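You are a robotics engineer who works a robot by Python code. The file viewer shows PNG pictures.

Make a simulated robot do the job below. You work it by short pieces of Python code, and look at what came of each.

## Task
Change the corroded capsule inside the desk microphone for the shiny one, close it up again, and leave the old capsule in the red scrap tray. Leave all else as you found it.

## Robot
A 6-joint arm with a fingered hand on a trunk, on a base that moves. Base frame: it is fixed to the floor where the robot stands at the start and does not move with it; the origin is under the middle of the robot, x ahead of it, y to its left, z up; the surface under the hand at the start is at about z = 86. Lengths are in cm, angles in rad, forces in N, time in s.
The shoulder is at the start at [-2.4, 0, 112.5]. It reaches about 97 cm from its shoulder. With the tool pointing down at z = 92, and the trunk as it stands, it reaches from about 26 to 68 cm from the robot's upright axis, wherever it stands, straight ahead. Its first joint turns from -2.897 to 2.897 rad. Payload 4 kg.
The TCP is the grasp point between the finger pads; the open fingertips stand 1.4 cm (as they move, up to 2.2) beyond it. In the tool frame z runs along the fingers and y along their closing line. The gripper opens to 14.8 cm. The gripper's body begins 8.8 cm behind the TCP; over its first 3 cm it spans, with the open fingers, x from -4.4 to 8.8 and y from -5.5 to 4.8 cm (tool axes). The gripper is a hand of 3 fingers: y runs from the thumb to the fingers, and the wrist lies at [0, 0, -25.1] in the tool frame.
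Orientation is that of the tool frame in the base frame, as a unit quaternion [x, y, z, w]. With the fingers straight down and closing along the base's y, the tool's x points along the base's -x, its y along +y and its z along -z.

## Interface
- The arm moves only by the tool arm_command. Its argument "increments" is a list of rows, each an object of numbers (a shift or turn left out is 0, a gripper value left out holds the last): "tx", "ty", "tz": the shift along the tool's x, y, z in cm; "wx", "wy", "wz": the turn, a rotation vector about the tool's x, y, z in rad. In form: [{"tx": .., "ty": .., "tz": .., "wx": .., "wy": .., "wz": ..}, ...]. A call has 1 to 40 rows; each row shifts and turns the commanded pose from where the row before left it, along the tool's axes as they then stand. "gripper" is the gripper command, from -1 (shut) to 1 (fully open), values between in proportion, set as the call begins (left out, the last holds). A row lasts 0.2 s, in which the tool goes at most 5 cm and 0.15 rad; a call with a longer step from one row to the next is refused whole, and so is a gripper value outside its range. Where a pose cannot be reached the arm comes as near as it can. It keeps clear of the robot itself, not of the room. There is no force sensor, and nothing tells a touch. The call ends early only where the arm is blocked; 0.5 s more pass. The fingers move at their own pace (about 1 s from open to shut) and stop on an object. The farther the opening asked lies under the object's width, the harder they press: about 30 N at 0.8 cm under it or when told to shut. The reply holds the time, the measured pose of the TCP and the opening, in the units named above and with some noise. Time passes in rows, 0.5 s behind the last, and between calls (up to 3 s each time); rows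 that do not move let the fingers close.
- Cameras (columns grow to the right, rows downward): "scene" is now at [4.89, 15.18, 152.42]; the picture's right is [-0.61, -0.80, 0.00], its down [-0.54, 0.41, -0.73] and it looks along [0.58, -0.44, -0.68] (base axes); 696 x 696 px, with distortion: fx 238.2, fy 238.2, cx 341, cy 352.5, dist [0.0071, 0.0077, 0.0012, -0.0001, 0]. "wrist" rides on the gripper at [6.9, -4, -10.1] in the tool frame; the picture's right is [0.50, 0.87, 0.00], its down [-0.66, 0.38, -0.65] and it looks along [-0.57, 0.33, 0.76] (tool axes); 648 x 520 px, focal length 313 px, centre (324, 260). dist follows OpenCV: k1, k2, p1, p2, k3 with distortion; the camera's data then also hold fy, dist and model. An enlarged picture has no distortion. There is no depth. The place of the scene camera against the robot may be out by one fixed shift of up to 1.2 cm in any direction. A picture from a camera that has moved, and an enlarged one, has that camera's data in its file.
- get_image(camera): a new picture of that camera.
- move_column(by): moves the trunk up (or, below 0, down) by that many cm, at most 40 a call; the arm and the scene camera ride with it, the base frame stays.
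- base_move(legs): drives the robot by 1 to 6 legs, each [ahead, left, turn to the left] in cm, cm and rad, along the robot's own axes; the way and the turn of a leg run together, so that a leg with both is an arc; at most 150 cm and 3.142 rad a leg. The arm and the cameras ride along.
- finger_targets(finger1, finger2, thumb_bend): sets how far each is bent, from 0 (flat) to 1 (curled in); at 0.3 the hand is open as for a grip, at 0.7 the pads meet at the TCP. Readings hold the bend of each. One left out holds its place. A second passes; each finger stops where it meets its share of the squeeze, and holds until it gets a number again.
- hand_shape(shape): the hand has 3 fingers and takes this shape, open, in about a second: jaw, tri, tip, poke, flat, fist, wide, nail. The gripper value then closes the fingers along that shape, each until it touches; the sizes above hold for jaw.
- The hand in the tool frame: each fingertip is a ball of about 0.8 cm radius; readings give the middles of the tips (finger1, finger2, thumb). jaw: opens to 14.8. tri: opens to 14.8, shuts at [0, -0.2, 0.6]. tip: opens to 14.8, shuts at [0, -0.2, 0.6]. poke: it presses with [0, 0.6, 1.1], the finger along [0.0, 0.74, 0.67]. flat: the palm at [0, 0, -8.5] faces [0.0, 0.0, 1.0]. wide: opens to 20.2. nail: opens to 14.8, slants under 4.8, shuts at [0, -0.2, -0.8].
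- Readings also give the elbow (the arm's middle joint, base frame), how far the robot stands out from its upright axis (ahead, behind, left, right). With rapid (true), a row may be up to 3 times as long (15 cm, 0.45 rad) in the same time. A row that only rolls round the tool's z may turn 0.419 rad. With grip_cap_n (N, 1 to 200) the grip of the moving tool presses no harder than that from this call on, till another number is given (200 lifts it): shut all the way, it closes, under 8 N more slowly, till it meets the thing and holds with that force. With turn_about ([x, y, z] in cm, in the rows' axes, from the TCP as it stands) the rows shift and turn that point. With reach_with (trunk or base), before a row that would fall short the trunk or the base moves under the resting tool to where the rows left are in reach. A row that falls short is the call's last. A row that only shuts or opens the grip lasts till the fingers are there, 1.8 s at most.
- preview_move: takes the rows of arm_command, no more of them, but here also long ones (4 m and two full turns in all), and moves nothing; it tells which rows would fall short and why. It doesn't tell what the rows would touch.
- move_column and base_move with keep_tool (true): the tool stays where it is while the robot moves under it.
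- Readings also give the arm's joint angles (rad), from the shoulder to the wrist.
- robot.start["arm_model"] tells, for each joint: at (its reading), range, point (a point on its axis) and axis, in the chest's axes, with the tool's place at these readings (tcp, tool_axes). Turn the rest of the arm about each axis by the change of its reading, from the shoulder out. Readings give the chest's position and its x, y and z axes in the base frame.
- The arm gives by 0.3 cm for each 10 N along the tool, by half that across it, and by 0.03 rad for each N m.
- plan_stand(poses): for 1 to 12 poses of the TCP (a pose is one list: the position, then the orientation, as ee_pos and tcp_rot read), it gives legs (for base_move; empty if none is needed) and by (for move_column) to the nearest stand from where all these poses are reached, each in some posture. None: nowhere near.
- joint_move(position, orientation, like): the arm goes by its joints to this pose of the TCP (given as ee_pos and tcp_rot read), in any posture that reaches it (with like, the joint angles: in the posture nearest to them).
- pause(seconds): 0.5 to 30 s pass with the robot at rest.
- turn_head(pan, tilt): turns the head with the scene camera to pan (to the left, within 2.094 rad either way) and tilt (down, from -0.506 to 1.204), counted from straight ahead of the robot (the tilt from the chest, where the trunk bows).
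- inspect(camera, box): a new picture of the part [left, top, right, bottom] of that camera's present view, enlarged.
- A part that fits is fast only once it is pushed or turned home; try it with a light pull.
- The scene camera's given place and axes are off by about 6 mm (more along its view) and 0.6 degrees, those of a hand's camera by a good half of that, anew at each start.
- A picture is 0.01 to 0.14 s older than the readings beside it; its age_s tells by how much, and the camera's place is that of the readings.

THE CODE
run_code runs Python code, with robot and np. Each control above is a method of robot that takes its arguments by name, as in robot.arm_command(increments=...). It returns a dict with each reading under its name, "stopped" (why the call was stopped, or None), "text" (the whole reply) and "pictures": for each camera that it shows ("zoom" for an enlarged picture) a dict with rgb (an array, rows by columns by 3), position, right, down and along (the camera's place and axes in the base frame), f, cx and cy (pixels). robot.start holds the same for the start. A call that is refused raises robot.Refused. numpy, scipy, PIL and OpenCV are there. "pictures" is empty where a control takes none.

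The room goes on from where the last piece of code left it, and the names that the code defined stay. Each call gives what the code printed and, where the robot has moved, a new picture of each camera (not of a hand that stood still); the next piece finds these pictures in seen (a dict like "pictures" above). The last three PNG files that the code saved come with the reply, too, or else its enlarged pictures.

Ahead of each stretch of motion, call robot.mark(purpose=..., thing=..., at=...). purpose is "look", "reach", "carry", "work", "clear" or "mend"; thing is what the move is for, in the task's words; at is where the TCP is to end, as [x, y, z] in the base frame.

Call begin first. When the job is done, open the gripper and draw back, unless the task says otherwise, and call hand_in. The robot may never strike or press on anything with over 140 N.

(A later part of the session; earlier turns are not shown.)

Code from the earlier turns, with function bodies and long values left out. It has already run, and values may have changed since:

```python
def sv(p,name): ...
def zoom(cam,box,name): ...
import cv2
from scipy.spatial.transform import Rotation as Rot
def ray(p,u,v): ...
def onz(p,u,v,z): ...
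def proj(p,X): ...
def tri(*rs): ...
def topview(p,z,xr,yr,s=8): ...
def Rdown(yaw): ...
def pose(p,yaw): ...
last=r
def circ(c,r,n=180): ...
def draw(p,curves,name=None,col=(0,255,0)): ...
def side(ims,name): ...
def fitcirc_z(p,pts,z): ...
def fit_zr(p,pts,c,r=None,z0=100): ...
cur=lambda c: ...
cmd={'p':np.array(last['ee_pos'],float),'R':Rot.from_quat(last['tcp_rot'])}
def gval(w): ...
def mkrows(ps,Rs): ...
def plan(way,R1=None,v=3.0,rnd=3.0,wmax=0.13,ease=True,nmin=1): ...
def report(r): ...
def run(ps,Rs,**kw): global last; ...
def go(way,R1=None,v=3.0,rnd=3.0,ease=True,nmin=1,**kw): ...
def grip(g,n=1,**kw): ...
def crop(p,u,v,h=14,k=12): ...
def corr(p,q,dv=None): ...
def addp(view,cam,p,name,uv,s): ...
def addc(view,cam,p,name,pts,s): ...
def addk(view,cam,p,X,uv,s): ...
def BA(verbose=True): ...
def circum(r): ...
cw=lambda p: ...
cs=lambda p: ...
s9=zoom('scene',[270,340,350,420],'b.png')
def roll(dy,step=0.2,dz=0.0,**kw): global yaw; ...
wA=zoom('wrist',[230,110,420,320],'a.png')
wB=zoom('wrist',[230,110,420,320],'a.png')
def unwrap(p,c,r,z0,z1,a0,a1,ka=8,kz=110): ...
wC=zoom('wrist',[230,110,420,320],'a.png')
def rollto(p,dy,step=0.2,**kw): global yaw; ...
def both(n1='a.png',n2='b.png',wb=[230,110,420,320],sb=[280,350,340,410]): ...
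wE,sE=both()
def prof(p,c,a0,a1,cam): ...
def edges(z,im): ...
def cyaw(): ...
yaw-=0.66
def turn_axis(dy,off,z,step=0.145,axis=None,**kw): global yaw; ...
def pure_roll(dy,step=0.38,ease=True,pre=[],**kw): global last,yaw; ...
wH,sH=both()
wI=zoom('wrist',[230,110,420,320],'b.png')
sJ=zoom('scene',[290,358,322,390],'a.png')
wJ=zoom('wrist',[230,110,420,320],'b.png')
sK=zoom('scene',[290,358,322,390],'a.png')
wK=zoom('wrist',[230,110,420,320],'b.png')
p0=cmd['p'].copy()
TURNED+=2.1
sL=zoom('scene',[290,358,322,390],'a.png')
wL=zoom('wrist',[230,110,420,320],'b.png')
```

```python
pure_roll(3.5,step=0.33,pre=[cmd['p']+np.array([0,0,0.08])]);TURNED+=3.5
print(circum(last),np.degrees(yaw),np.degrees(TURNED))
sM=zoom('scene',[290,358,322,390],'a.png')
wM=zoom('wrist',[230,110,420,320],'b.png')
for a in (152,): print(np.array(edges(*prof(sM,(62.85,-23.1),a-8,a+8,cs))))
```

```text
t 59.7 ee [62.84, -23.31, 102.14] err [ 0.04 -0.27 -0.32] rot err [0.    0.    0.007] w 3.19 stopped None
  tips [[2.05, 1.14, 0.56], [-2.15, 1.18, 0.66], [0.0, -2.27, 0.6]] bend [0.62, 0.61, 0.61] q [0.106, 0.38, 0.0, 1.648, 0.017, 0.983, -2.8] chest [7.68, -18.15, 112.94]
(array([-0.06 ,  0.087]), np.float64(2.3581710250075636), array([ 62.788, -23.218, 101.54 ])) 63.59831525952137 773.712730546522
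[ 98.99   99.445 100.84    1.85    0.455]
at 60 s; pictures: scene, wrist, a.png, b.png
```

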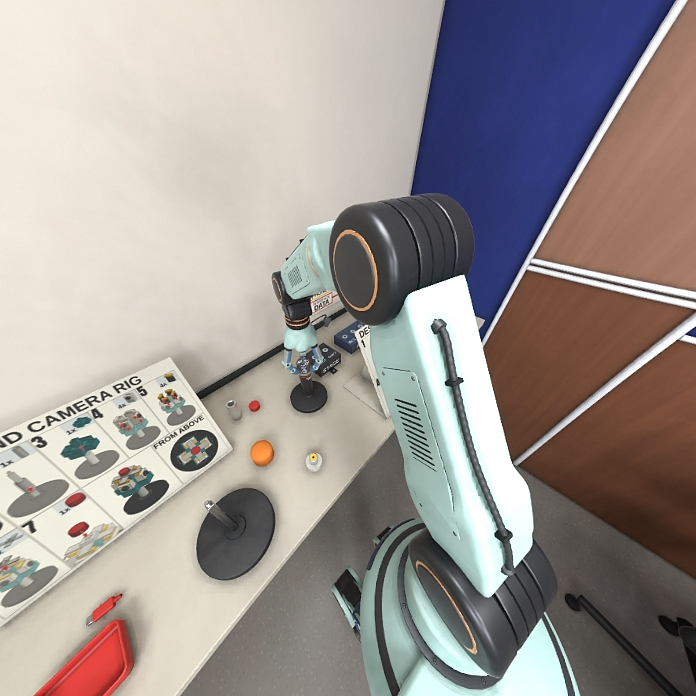

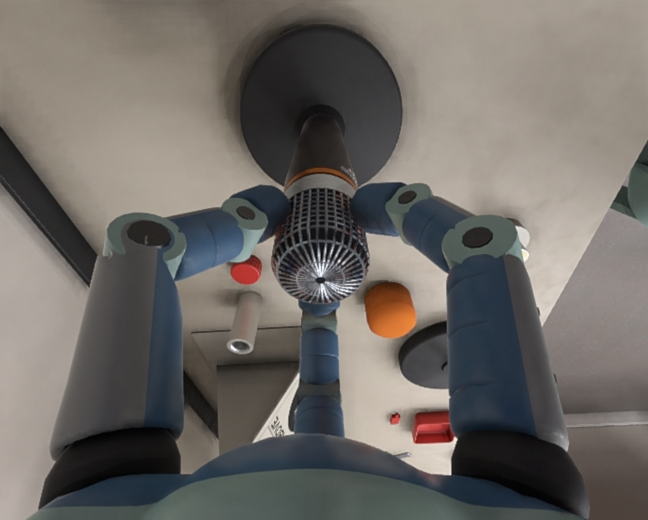

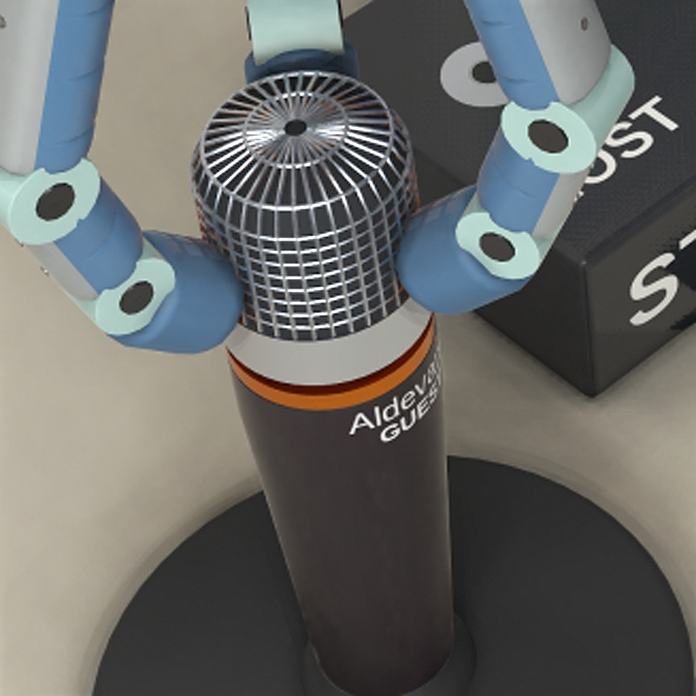

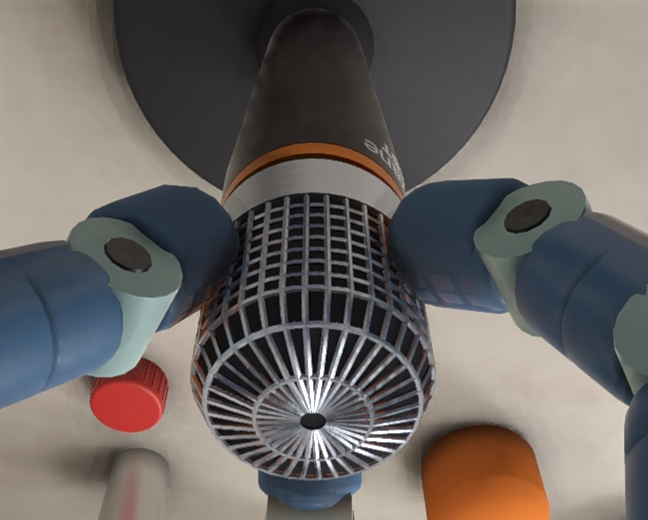

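```python
sN=zoom('scene',[270,340,350,420],'a.png')
wN=zoom('wrist',[200,10,440,205],'b.png')
side([s9['rgb'],sN['rgb']],'a.png')
print(tri(ray(cw(wM),313,421),ray(cs(sM),296,128)))
print(tri(ray(cw(wJ),317,411),ray(cs(sJ),300,141)))
print(last['text'])
```

```text
(array([ 62.939, -23.119, 104.088]), [np.float64(0.023192629631652202), np.float64(0.023192629631676127)])
(array([ 62.912, -23.096, 103.777]), [np.float64(0.01736146830872217), np.float64(0.01736146830871653)])
time: 59.7
ee_pos: [62.84, -23.31, 102.14]
tcp_rot: [-0.53, 0.848, 0.0, 0.0]
grip_width: 3.19
shape: jaw
bend: [0.62, 0.61, 0.61]
fingertips: [[2.05, 1.14, 0.56], [-2.15, 1.18, 0.66], [0.0, -2.27, 0.6]]
joint angles: [0.106, 0.38, 0.0, 1.648, 0.017, 0.983, -2.8]
elbow: [32.32, -19.95, 143.27]
joints allow a turn about the tool's z of: [5.76, -0.175]
trunk travel left (down, up): [-27.5, 4.2]
robot x, y, heading: [13.12, -18.41, 0.003]
stands out: [56.1, 27.8, 36.1, 26.0]
chest position: [7.68, -18.15, 112.94]
chest axes: [[0.9912, 0.0033, -0.1324], [-0.0033, 1.0, 0.0006], [0.1324, -0.0002, 0.9912]]
head pan, tilt: [-0.651, 0.745]
at 60 s; pictures: b.png, a.png
```

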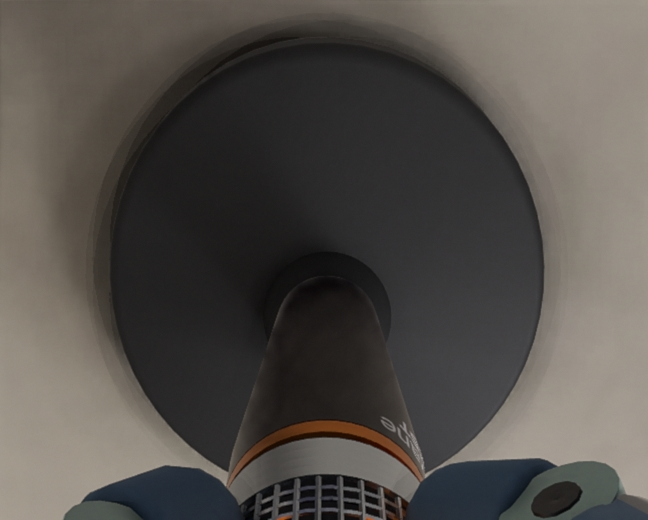

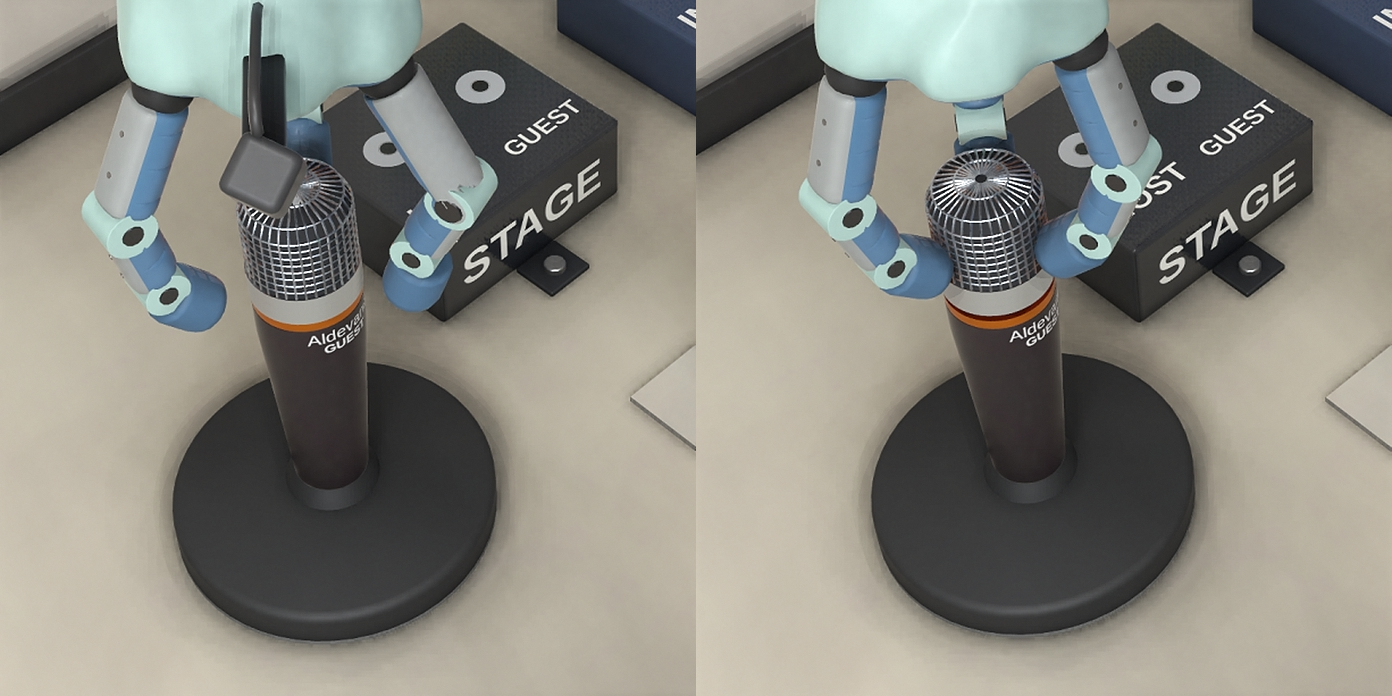

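```python
def foot_edge(p,c,z,r,angs,rng=0.8):
    pts=[]
    g=cv2.GaussianBlur(p['rgb'].astype(np.float32).mean(2),(0,0),0.8)
    for a in np.radians(angs):
        rr=np.linspace(r-rng,r+rng,161)
        uv=proj(p,np.c_[c[0]+rr*np.cos(a),c[1]+rr*np.sin(a),np.full(161,z)])
        if (uv<2).any() or (uv[:,0]>g.shape[1]-3).any() or (uv[:,1]>g.shape[0]-3).any(): continue
        v=cv2.remap(g,(uv[:,0]-.5).astype(np.float32)[None],(uv[:,1]-.5).astype(np.float32)[None],cv2.INTER_LINEAR)[0]
        k=np.argmax(np.gradient(v));pts.append(uv[k])
    return np.array(pts)
for n,p,cam,angs in (('wN',wN,cw,list(range(130,240,10))+list(range(0,50,10))),('wJ',wJ,cw,list(range(130,200,10))+list(range(-10,50,10))),('sN',sN,cs,list(range(10,70,8))+list(range(250,310,8))),('s9',s9,cs,list(range(10,70,8))+list(range(250,310,8)))):
    pts=foot_edge(cam(p),(62.9,-23.2),87.3,6.15,angs)
    print(n,len(pts),[fitcirc_z(cam(p),pts,z) for z in (87.3,87.55)])
```

```text
wN 16 [(array([ 62.984, -23.352,   6.183]), np.float64(0.01564764389456208)), (array([ 62.988, -23.431,   6.121]), np.float64(0.015491622429562923))]
wJ 12 [(array([ 62.886, -23.368,   6.22 ]), np.float64(0.5489169519938297)), (array([ 62.891, -23.445,   6.157]), np.float64(0.5434108322329028))]
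sN 16 [(array([ 63.197, -23.61 ,   6.182]), np.float64(0.04719105661598455)), (array([ 63.025, -23.529,   6.158]), np.float64(0.04701014524445757))]
s9 16 [(array([ 62.9  , -23.261,   6.167]), np.float64(0.013188947673532958)), (array([ 62.729, -23.181,   6.144]), np.float64(0.01313837860715239))]
at 60 s; pictures: none, as the robot has not moved
```

```python
robot.mark(purpose='mend',thing='desk microphone',at=[62.9,-23.45,102.0])
go([cmd['p']+np.array([0.0,-0.3,-0.35])],v=0.2,ease=False)
def state(n1='a.png',n2='b.png',a=152):
    s=zoom('scene',[290,358,322,390],n1);w=zoom('wrist',[230,110,420,320],n2)
    s2=robot.inspect(camera='scene',box=[270,340,350,420])['pictures']['zoom'];w2=robot.inspect(camera='wrist',box=[200,10,440,205])['pictures']['zoom']
    print('gap',np.array(edges(*prof(s,(62.95,-23.35),a-8,a+8,cs))))
    pts=foot_edge(cs(s2),(62.95,-23.35),87.3,6.15,list(range(10,70,8))+list(range(250,310,8)));print('foot s',fitcirc_z(cs(s2),pts,87.3))
    y=np.degrees(yaw)-63
    pts=foot_edge(cw(w2),(62.95,-23.35),87.3,6.15,np.array(list(range(135,240,10))+list(range(0,50,10)))+y);print('foot w',fitcirc_z(cw(w2),pts,87.3))
    print('circum',circum(last))
    return s,w
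sO,wO=state()
```

```text
t 60.4 ee [63.0, -23.6, 101.99] err [ 0.2  -0.26 -0.12] rot err [-0.004 -0.     0.004] w 3.19 stopped None
  tips [[2.05, 1.14, 0.56], [-2.15, 1.18, 0.66], [0.0, -2.27, 0.6]] bend [0.62, 0.61, 0.61] q [0.112, 0.384, 0.0, 1.649, 0.016, 0.976, -2.801] chest [7.69, -18.16, 112.94]
gap [ 98.87   99.315 100.745   1.875   0.445]
foot s (array([ 63.086, -23.548,   6.167]), np.float64(0.03223004310593858))
foot w (array([ 63.1  , -23.661,   6.117]), np.float64(0.2707011190575379))
circum (array([-0.06 ,  0.087]), np.float64(2.3581710250075636), array([ 62.948, -23.51 , 101.39 ]))
at 60 s; pictures: scene, wrist, a.png, b.png
```

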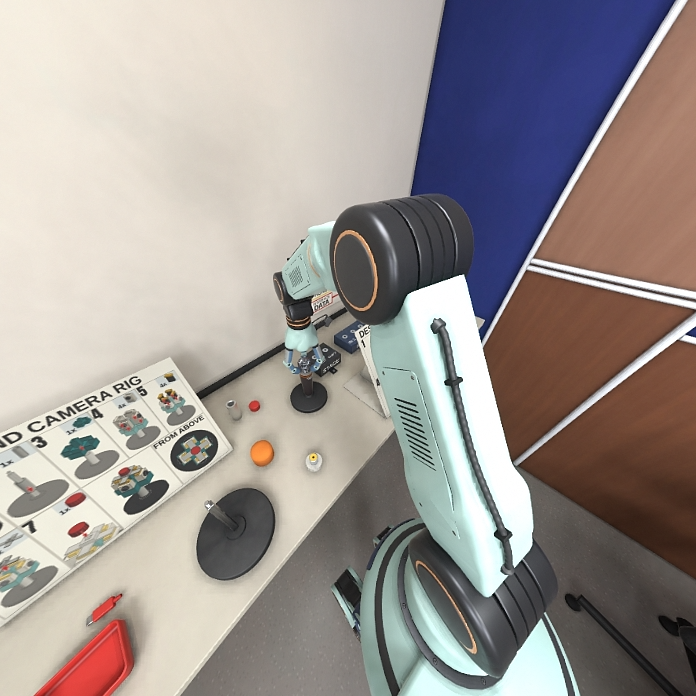

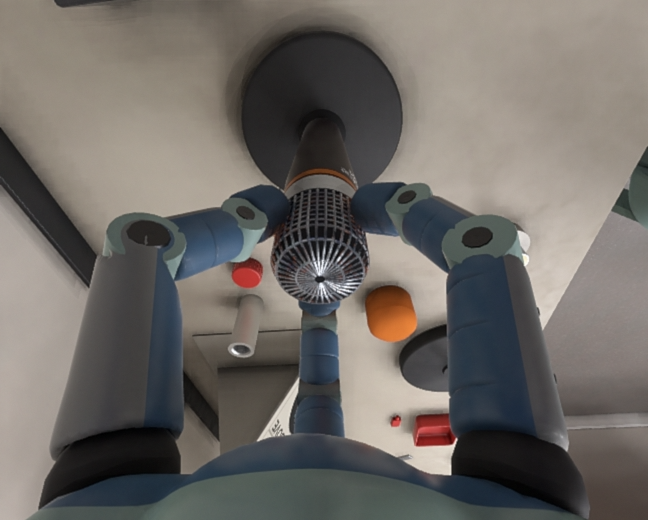

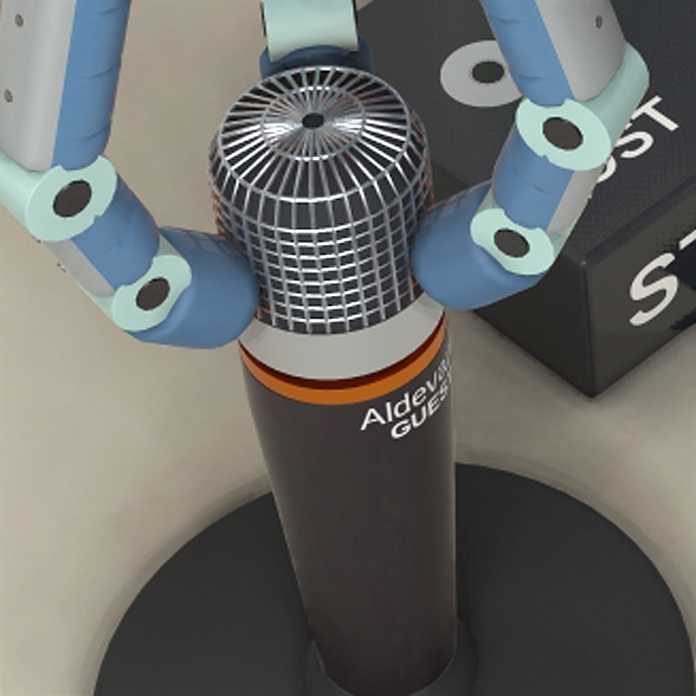

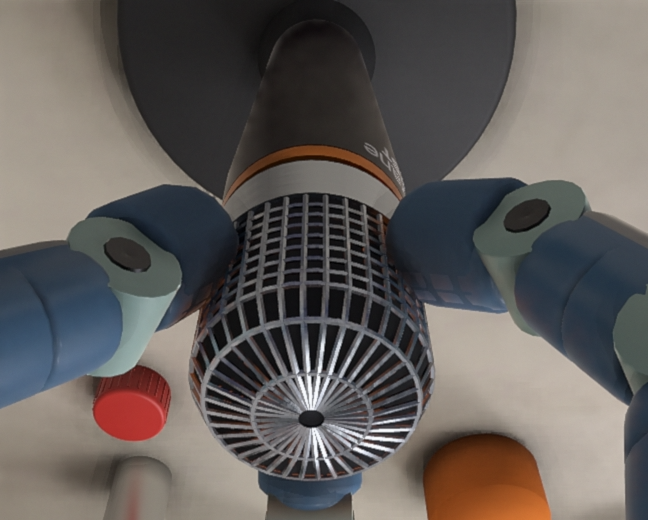

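```python
robot.mark(purpose='work',thing='grille of the desk microphone',at=[63.05,-23.55,107.5])
go([cmd['p']+np.array([0.03,0,0.36])],v=0.18,ease=False)
sP,wP=state()
```

```text
t 61.2 ee [62.97, -23.66, 102.14] err [ 0.14 -0.32 -0.33] rot err [-0.003  0.001  0.004] w 3.18 stopped None
  tips [[2.05, 1.14, 0.56], [-2.15, 1.18, 0.66], [0.0, -2.27, 0.6]] bend [0.62, 0.61, 0.61] q [0.112, 0.382, 0.0, 1.648, 0.016, 0.981, -2.801] chest [7.7, -18.13, 112.93]
gap [ 98.85  99.3  100.72   1.87   0.45]
foot s (array([ 63.119, -23.553,   6.167]), np.float64(0.018600437080722898))
foot w (array([ 63.068, -23.624,   6.134]), np.float64(0.1660851675361057))
circum (array([-0.06 ,  0.087]), np.float64(2.3581710250075636), array([ 62.918, -23.569, 101.54 ]))
at 61 s; pictures: scene, wrist, a.png, b.png
```

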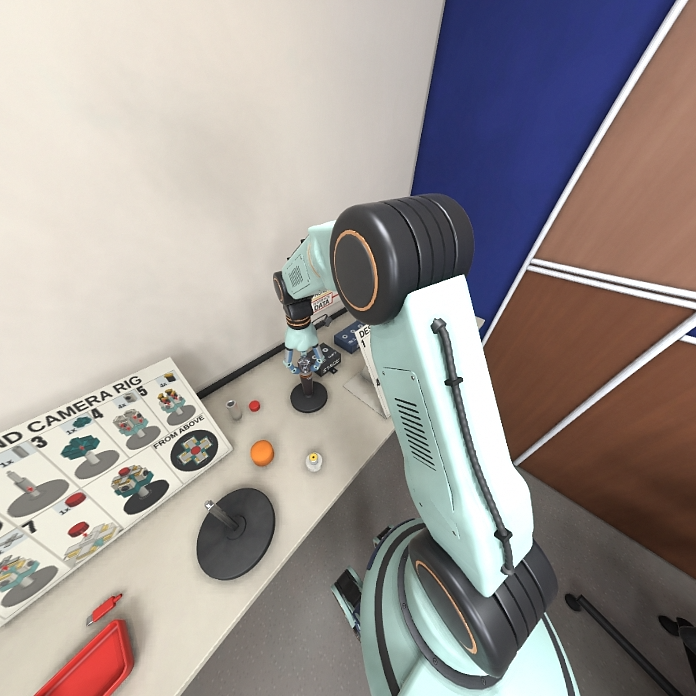

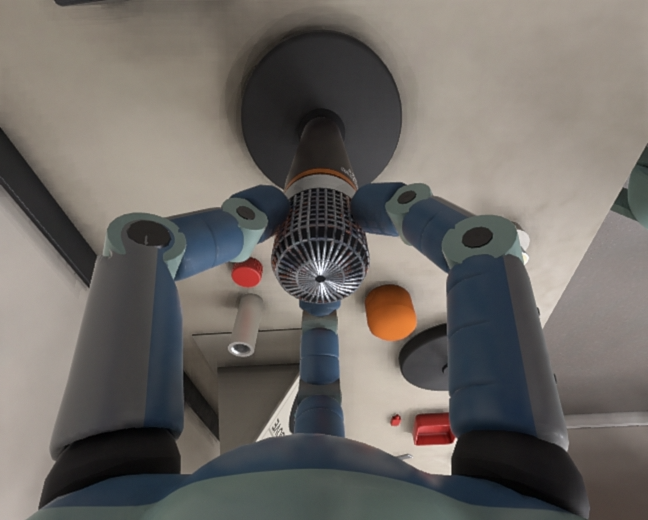

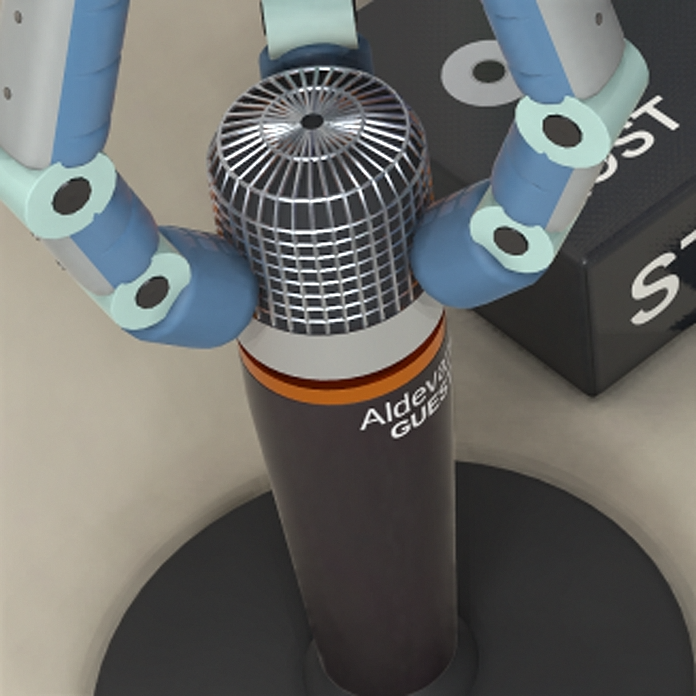

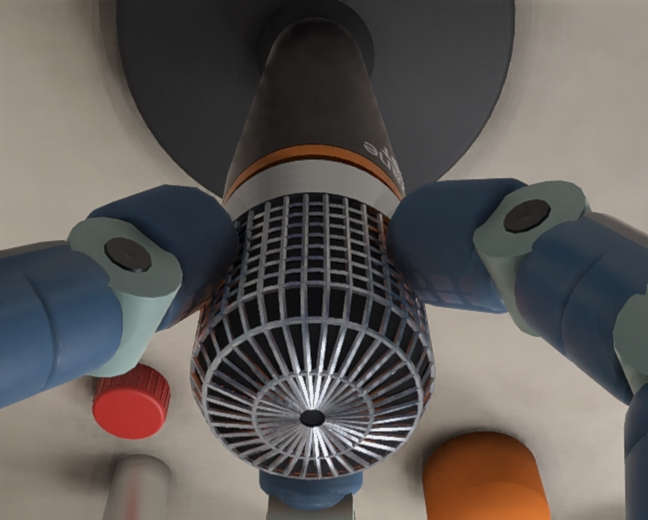

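```python
rollto(cmd['p']+np.array([0,0,0.2]),0.15,0.075);TURNED+=0.15
sQ,wQ=state()
side([sP['rgb'],sQ['rgb']],'a.png');side([wP['rgb'],wQ['rgb']],'b.png')
```

```text
t 62.0 ee [62.89, -23.57, 102.19] err [ 0.06 -0.23 -0.48] rot err [-0.004  0.002 -0.   ] w 3.12 stopped None
  tips [[2.04, 1.13, 0.6], [-2.27, 1.23, 0.58], [0.0, -2.27, 0.6]] bend [0.62, 0.6, 0.61] q [0.112, 0.38, 0.0, 1.648, 0.014, 0.984, -2.946] chest [7.82, -18.16, 112.89]
gap [ 98.795  99.245 100.66    1.865   0.45 ]
foot s (array([ 63.169, -23.557,   6.173]), np.float64(0.03151127423863809))
foot w (array([ 63.059, -23.407,   6.168]), np.float64(0.014179859307710707))
circum (array([-0.139,  0.126]), np.float64(2.3997332478889226), array([ 62.812, -23.401, 101.589]))
at 62 s; pictures: scene, wrist, a.png, b.png
```

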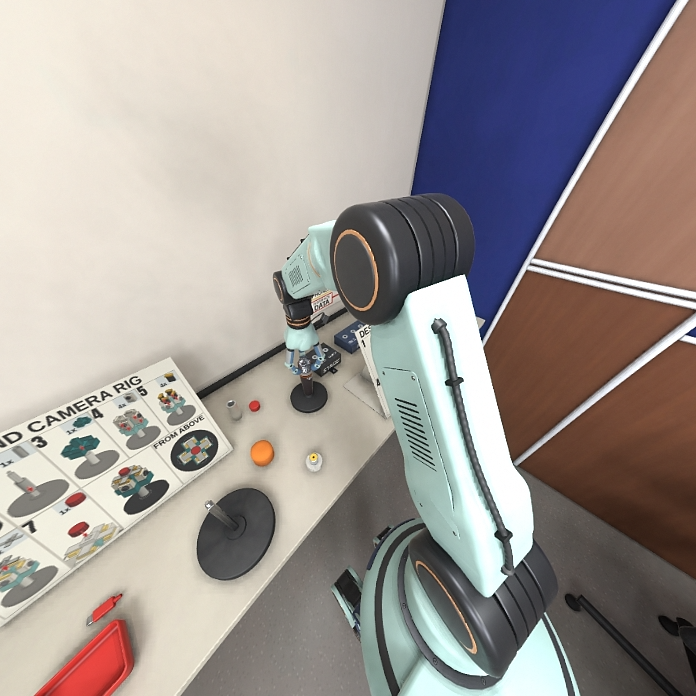

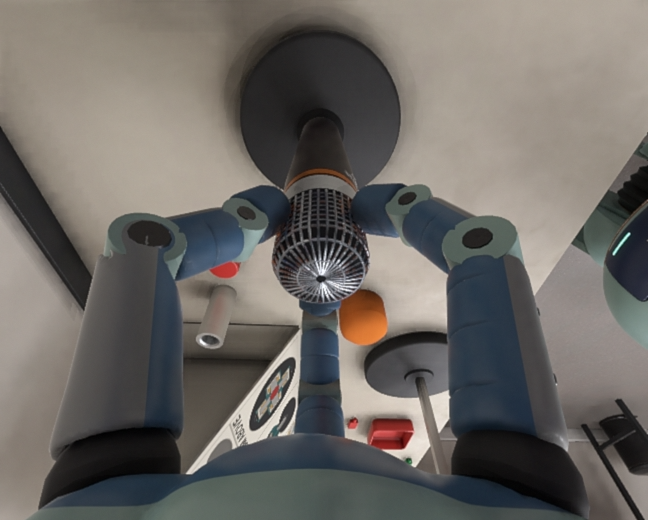

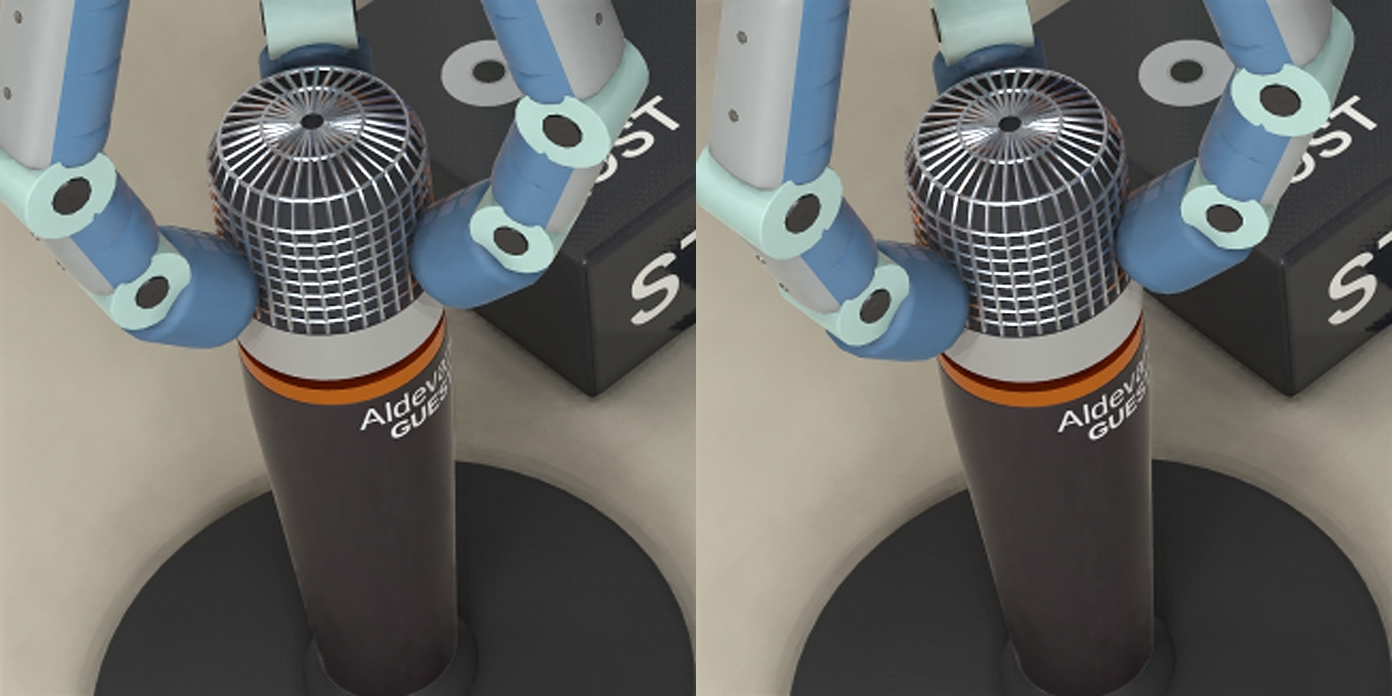

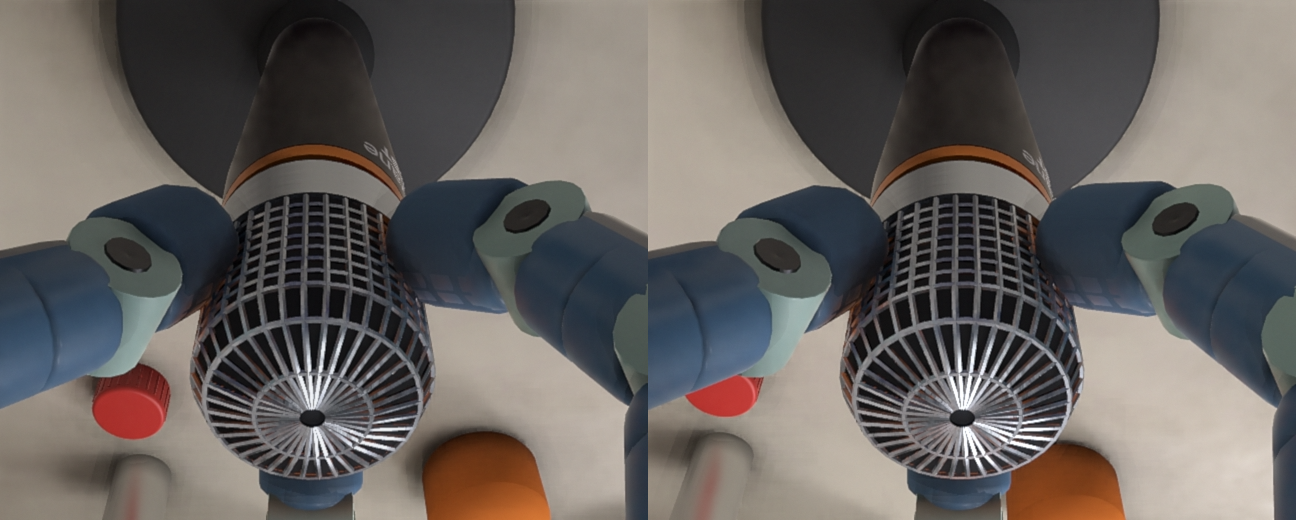

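```python
def wgap(p,top_z):
    pc=cw(p);im=p['rgb'].astype(np.float32)
    col=im[:,304:324].mean(1)
    o=col[:,0]-col[:,2];v0=120+np.argmax(o[120:185]);h=o[v0]/2
    i=v0
    while o[i]>h:i-=1
    vb=i+0.5+(h-o[i])/(o[i+1]-o[i])
    g=col[:,2];k=v0+8+np.argmax(g[v0+8:v0+30]);lv=np.median(g[v0+16:v0+27])
    j=v0+22
    while g[j]>0.72*lv:j+=1
    vt=j-0.5+(g[j-1]-0.72*lv)/(g[j-1]-g[j])
    # band top at the known radial distance
    A=onz(pc,314,vt,top_z);o1,d1=ray(pc,314,vb);hd=np.linalg.norm((A-o1)[:2]);zb=o1[2]+d1[2]/np.linalg.norm(d1[:2])*hd
    return vb,vt,hd,top_z-zb
for n,p,t in (('A',wA,0),('B',wB,32),('C',wC,49),('E',wE,94),('H',wH,132),('I',wI,252),('J',wJ,453),('K',wK,453),('L',wL,573),('M',wM,766),('O',wO,766),('P',wP,766),('Q',wQ,774)):
    print(n,t,np.array(wgap(p,100.25+t/360*.15)),round(t/360*.15,3))
```

```text
A 0 [143.885 183.853   5.905   1.507] 0.0
B 32 [137.573 177.271   5.823   1.512] 0.013
C 49 [129.854 169.347   5.604   1.489] 0.02
E 94 [127.807 165.843   5.713   1.475] 0.039
H 132 [143.961 184.528   5.96    1.535] 0.055
I 252 [143.594 184.993   5.99    1.592] 0.105
J 453 [143.546 186.994   6.045   1.692] 0.189
K 453 [141.774 185.037   6.083   1.696] 0.189
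L 573 [147.137 193.02    6.086   1.77 ] 0.239
M 766 [142.761 192.616   6.201   1.949] 0.319
O 766 [145.447 192.552   6.013   1.792] 0.319
P 766 [144.67  192.165   6.059   1.83 ] 0.319
Q 774 [145.501 193.109   6.159   1.857] 0.322
at 62 s; pictures: none, as the robot has not moved
```

```python
robot.mark(purpose='reach',thing='grille of the desk microphone',at=[63.05,-23.5,102.1])
p0=cmd['p'].copy()
pure_roll(-5.75,pre=[p0+np.array([0,0,-0.5]),p0+np.array([0,0.04,-0.5])],gripper=gval(5.8))
sR,wR=state(a=170)
def toolcoords(X,r=None):
    r=last if r is None else r
    return Rot.from_quat(r['tcp_rot']).inv().apply(np.array(X)-np.array(r['ee_pos']))
def hub(p,guess,h=22):
    u,v=map(int,guess);g=cv2.GaussianBlur(p['rgb'].astype(np.float32).mean(2),(0,0),1.5)[v-h:v+h,u-h:u+h]
    k=np.unravel_index(np.argmin(cv2.blur(g,(11,9))),g.shape)
    n,lab=cv2.connectedComponents((g<g[k]+0.35*(np.median(g)-g[k])).astype(np.uint8));m=lab==lab[k]
    yy,xx=np.nonzero(m);return np.array([xx.mean()+u-h+.5,yy.mean()+v-h+.5])
a=hub(wR,(312,415));b=hub(sR,(312,122));print(a,b)
X,e=tri(ray(cw(wR),*a),ray(cs(sR),*b));print(X,e,toolcoords(X),toolcoords(onz(cw(wR),*a,103.92)))
```

```text
t 66.2 ee [63.0, -23.66, 101.98] err [ 0.17 -0.36 -0.19] rot err [0. 0. 0.] w 5.87 stopped None
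  tips [[3.2, 1.86, 0.57], [-3.17, 1.91, 0.57], [-0.03, -3.7, 0.47]] bend [0.54, 0.54, 0.54] q [0.113, 0.384, 0.0, 1.646, 0.019, 0.977, 2.8] chest [7.68, -18.04, 112.97]
gap [ 98.865  99.39  100.75    1.885   0.525]
foot s (array([ 63.11 , -23.522,   6.166]), np.float64(0.01760076133357913))
foot w (array([ 62.967, -23.587,   6.181]), np.float64(0.27139150728867634))
circum (array([0.   , 0.001]), np.float64(3.70078410290695), array([ 62.999, -23.66 , 101.38 ]))
[308.86 412.76] [314.96  118.219]
[ 63.068 -23.562 103.931] [np.float64(0.06891654312497518), np.float64(0.06891654312497254)] [-0.08  -0.088 -1.951] [-0.034 -0.039 -1.94 ]
at 66 s; pictures: scene, wrist, a.png, b.png
```

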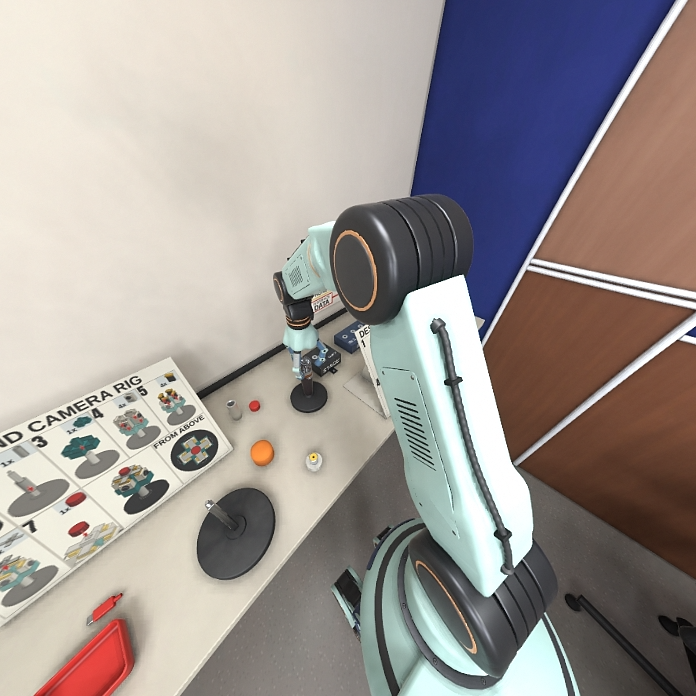

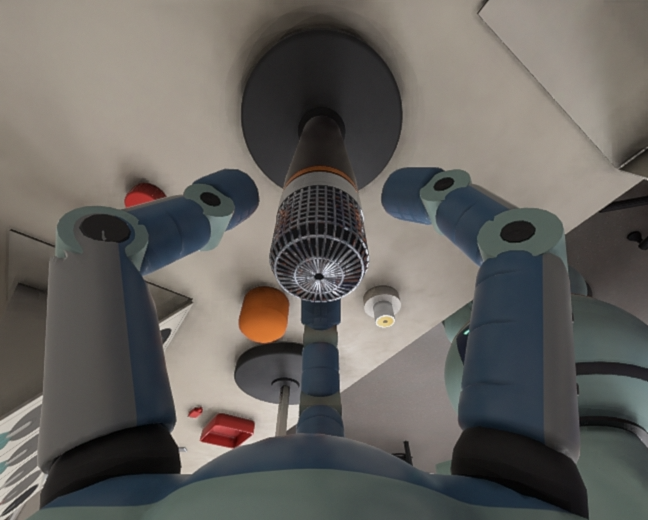

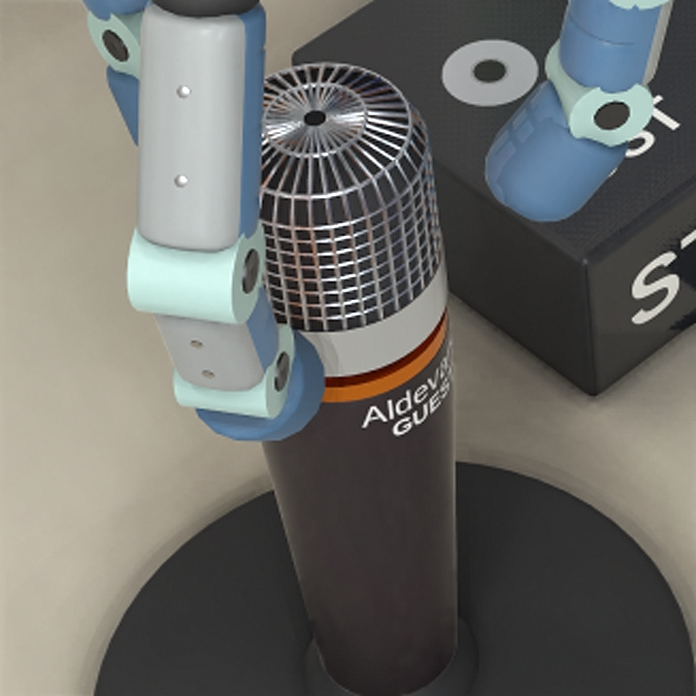

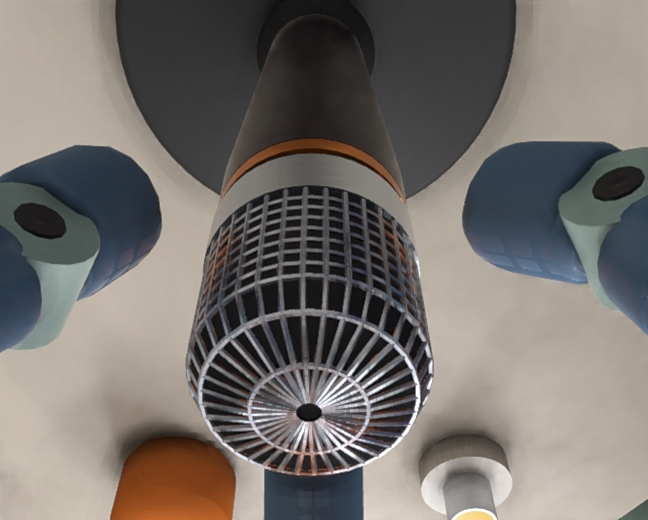

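```python
grip(-1,grip_cap_n=15)
robot.mark(purpose='work',thing='grille of the desk microphone',at=[63.05,-23.55,102.4])
pure_roll(2.3,step=0.3,pre=[cmd['p']+np.array([0,0.03,0.28])]);TURNED+=2.3
sS,wS=state(a=175)
print(np.degrees(TURNED))
```

```text
t 67.7 ee [62.96, -23.62, 101.94] err [ 0.13 -0.32 -0.23] rot err [0. 0. 0.] w 3.28 stopped None
  tips [[2.11, 1.25, 0.6], [-2.05, 1.15, 0.63], [0.04, -2.41, 0.6]] bend [0.62, 0.61, 0.61] q [0.112, 0.384, 0.0, 1.649, 0.019, 0.976, 2.8] chest [7.68, -18.04, 112.97]
t 70.1 ee [63.05, -23.42, 102.07] err [ 0.22 -0.15 -0.38] rot err [-0.003 -0.004  0.004] w 3.23 stopped None
  tips [[1.93, 1.29, 0.61], [-2.05, 1.15, 0.63], [0.04, -2.41, 0.6]] bend [0.62, 0.61, 0.61] q [0.108, 0.38, 0.0, 1.651, 0.012, 0.976, 0.503] chest [7.83, -18.05, 112.86]
gap [ 98.85   99.435 100.77    1.92    0.585]
foot s (array([ 63.113, -23.521,   6.163]), np.float64(0.018179747007258662))
foot w (array([ 63.047, -23.555,   6.158]), np.float64(0.1529778437242264))
circum (array([-0.015, -0.049]), np.float64(2.36164452964552), array([ 63.003, -23.406, 101.47 ]))
914.0873903535737
at 70 s; pictures: scene, wrist, a.png, b.png
```

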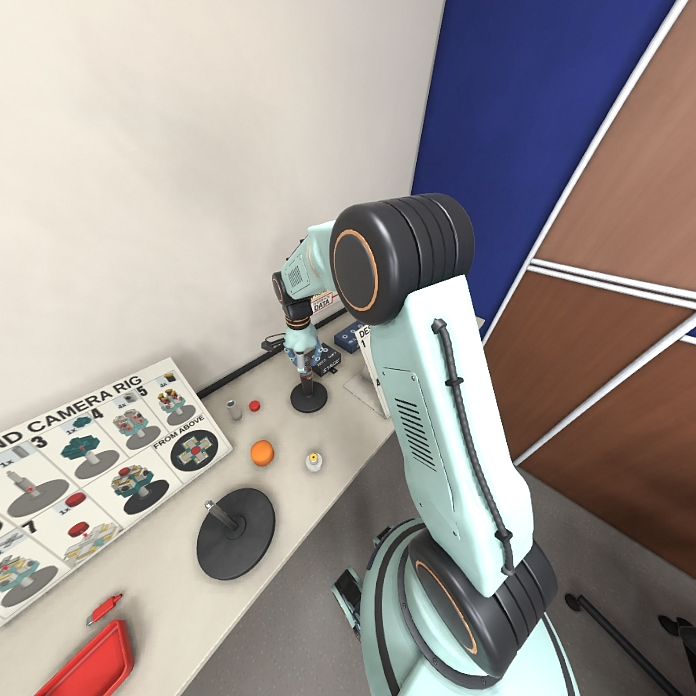

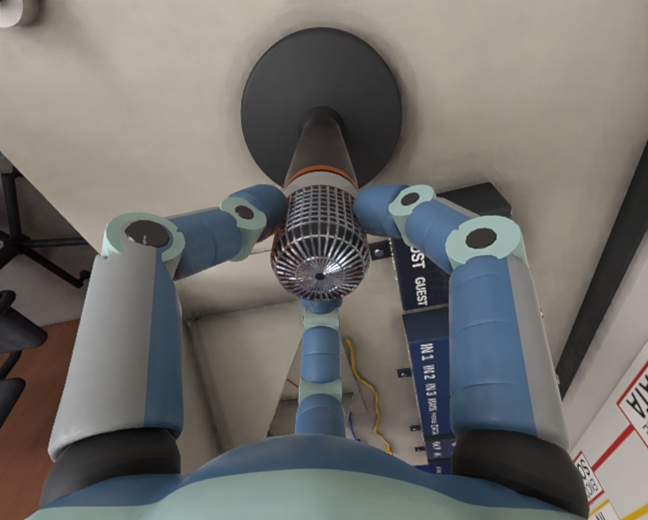

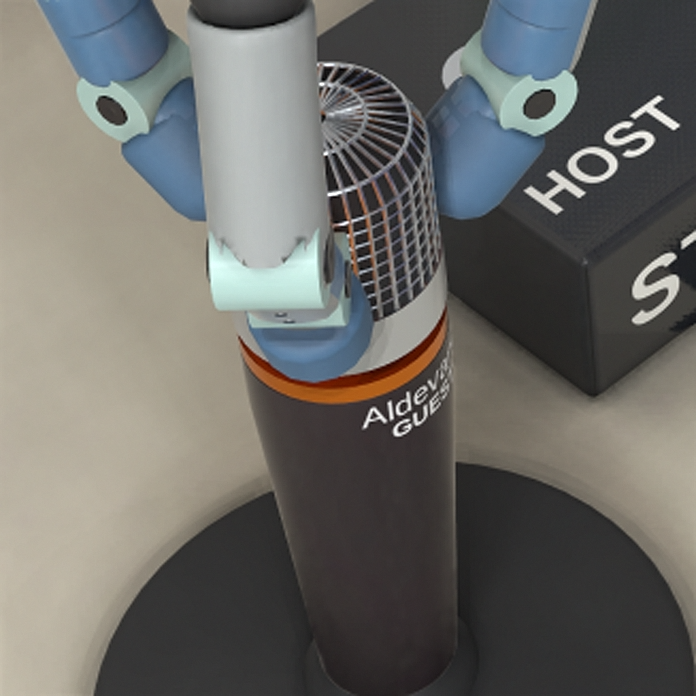

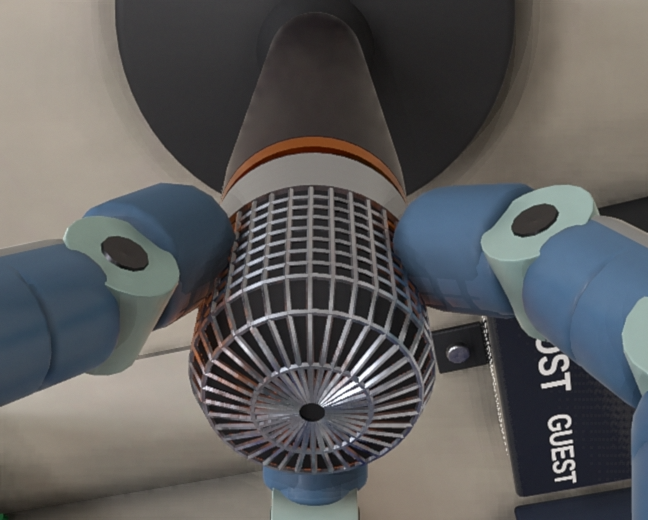

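```python
dy=np.radians(63)-yaw;print(dy)
pure_roll(dy,step=0.3,pre=[cmd['p']+np.array([0,0,0.07])]);TURNED+=dy
sT,wT=state()
print(np.degrees(TURNED))
```

```text
3.289557428756428
t 73.1 ee [62.85, -23.45, 102.39] err [ 0.02 -0.18 -0.13] rot err [0.002 0.001 0.002] w 3.18 stopped None
  tips [[2.03, 1.07, 0.54], [-2.05, 1.15, 0.63], [0.04, -2.41, 0.6]] bend [0.62, 0.61, 0.61] q [0.11, 0.377, 0.0, 1.646, 0.017, 0.988, -2.787] chest [7.61, -18.06, 113.03]
gap [98.885 99.52  98.93   0.045  0.635]
foot s (array([ 63.114, -23.521,   6.165]), np.float64(0.02433361651822974))
foot w (array([ 63.123, -23.347,   6.148]), np.float64(0.014929136418872169))
circum (array([-0.033, -0.059]), np.float64(2.3518138308367487), array([ 62.917, -23.446, 101.79 ]))
1102.565147487224
at 73 s; pictures: scene, wrist, a.png, b.png
```

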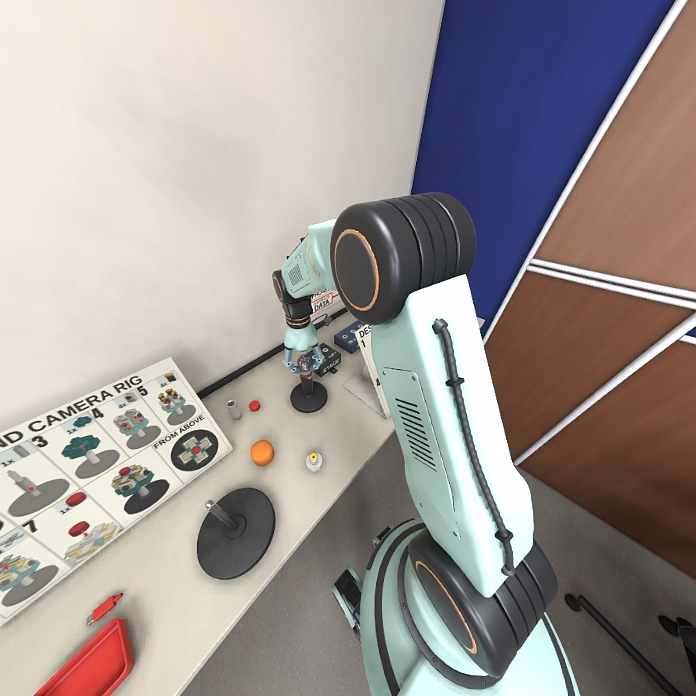

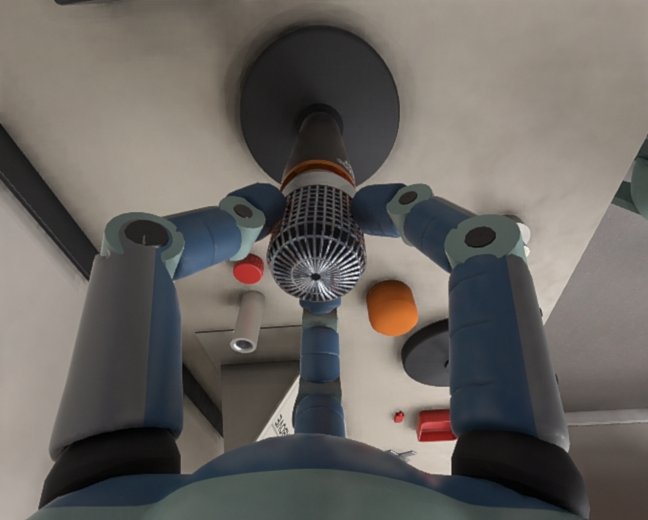

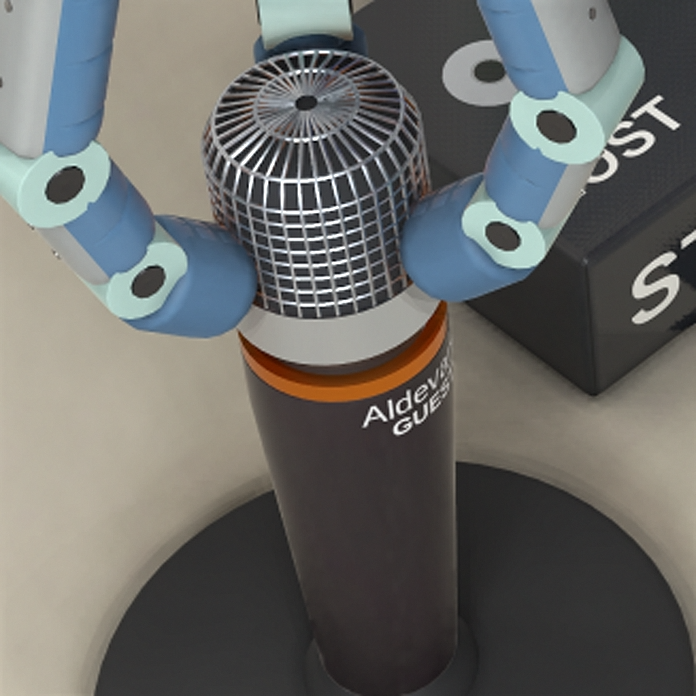

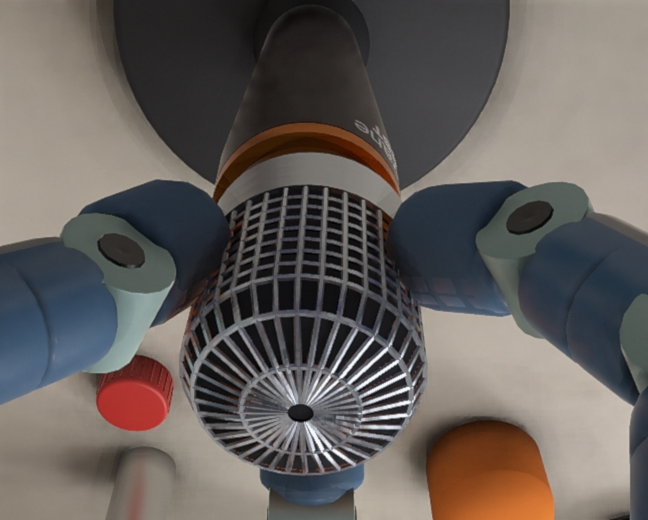

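```python
GR_FREE=(cmd['p'].copy(),last,wT,sT)
OFF=np.array([0.14,-0.25,-0.18])   # readings minus my tracked command, in free air
cmd['p']=cmd['p']+OFF
GP=np.array([53.5,-14.3])
robot.mark(purpose='carry',thing='grille of the desk microphone',at=[53.5,-14.3,88.8])
x,y_=cmd['p'][:2]
p1,R1=plan([(x,y_,105.6)],v=0.85,ease=False)
sv0=cmd['p'].copy();cmd['p']=p1[-1]
p2,R2=plan([(x,y_,108.2),(58,-18,107),(*GP,100),(*GP,89.6)],v=2.6,rnd=3)
cmd['p']=sv0
run(p1+p2,R1+R2)
wU=zoom('wrist',[230,110,420,320],'a.png');sU=zoom('scene',[255,355,345,465],'b.png')
```

```text
t 77.1 ee [53.34, -14.1, 89.58] err [-0.16  0.2  -0.02] rot err [ 0.003  0.002 -0.003] w 3.25 stopped None
  tips [[2.01, 1.08, 0.5], [-2.06, 1.1, 0.6], [0.09, -2.51, 0.58]] bend [0.62, 0.62, 0.61] q [-0.091, 0.407, 0.0, 2.082, -0.023, 0.525, -2.557] chest [7.62, -18.07, 113.02]
at 77 s; pictures: scene, wrist, a.png, b.png
```

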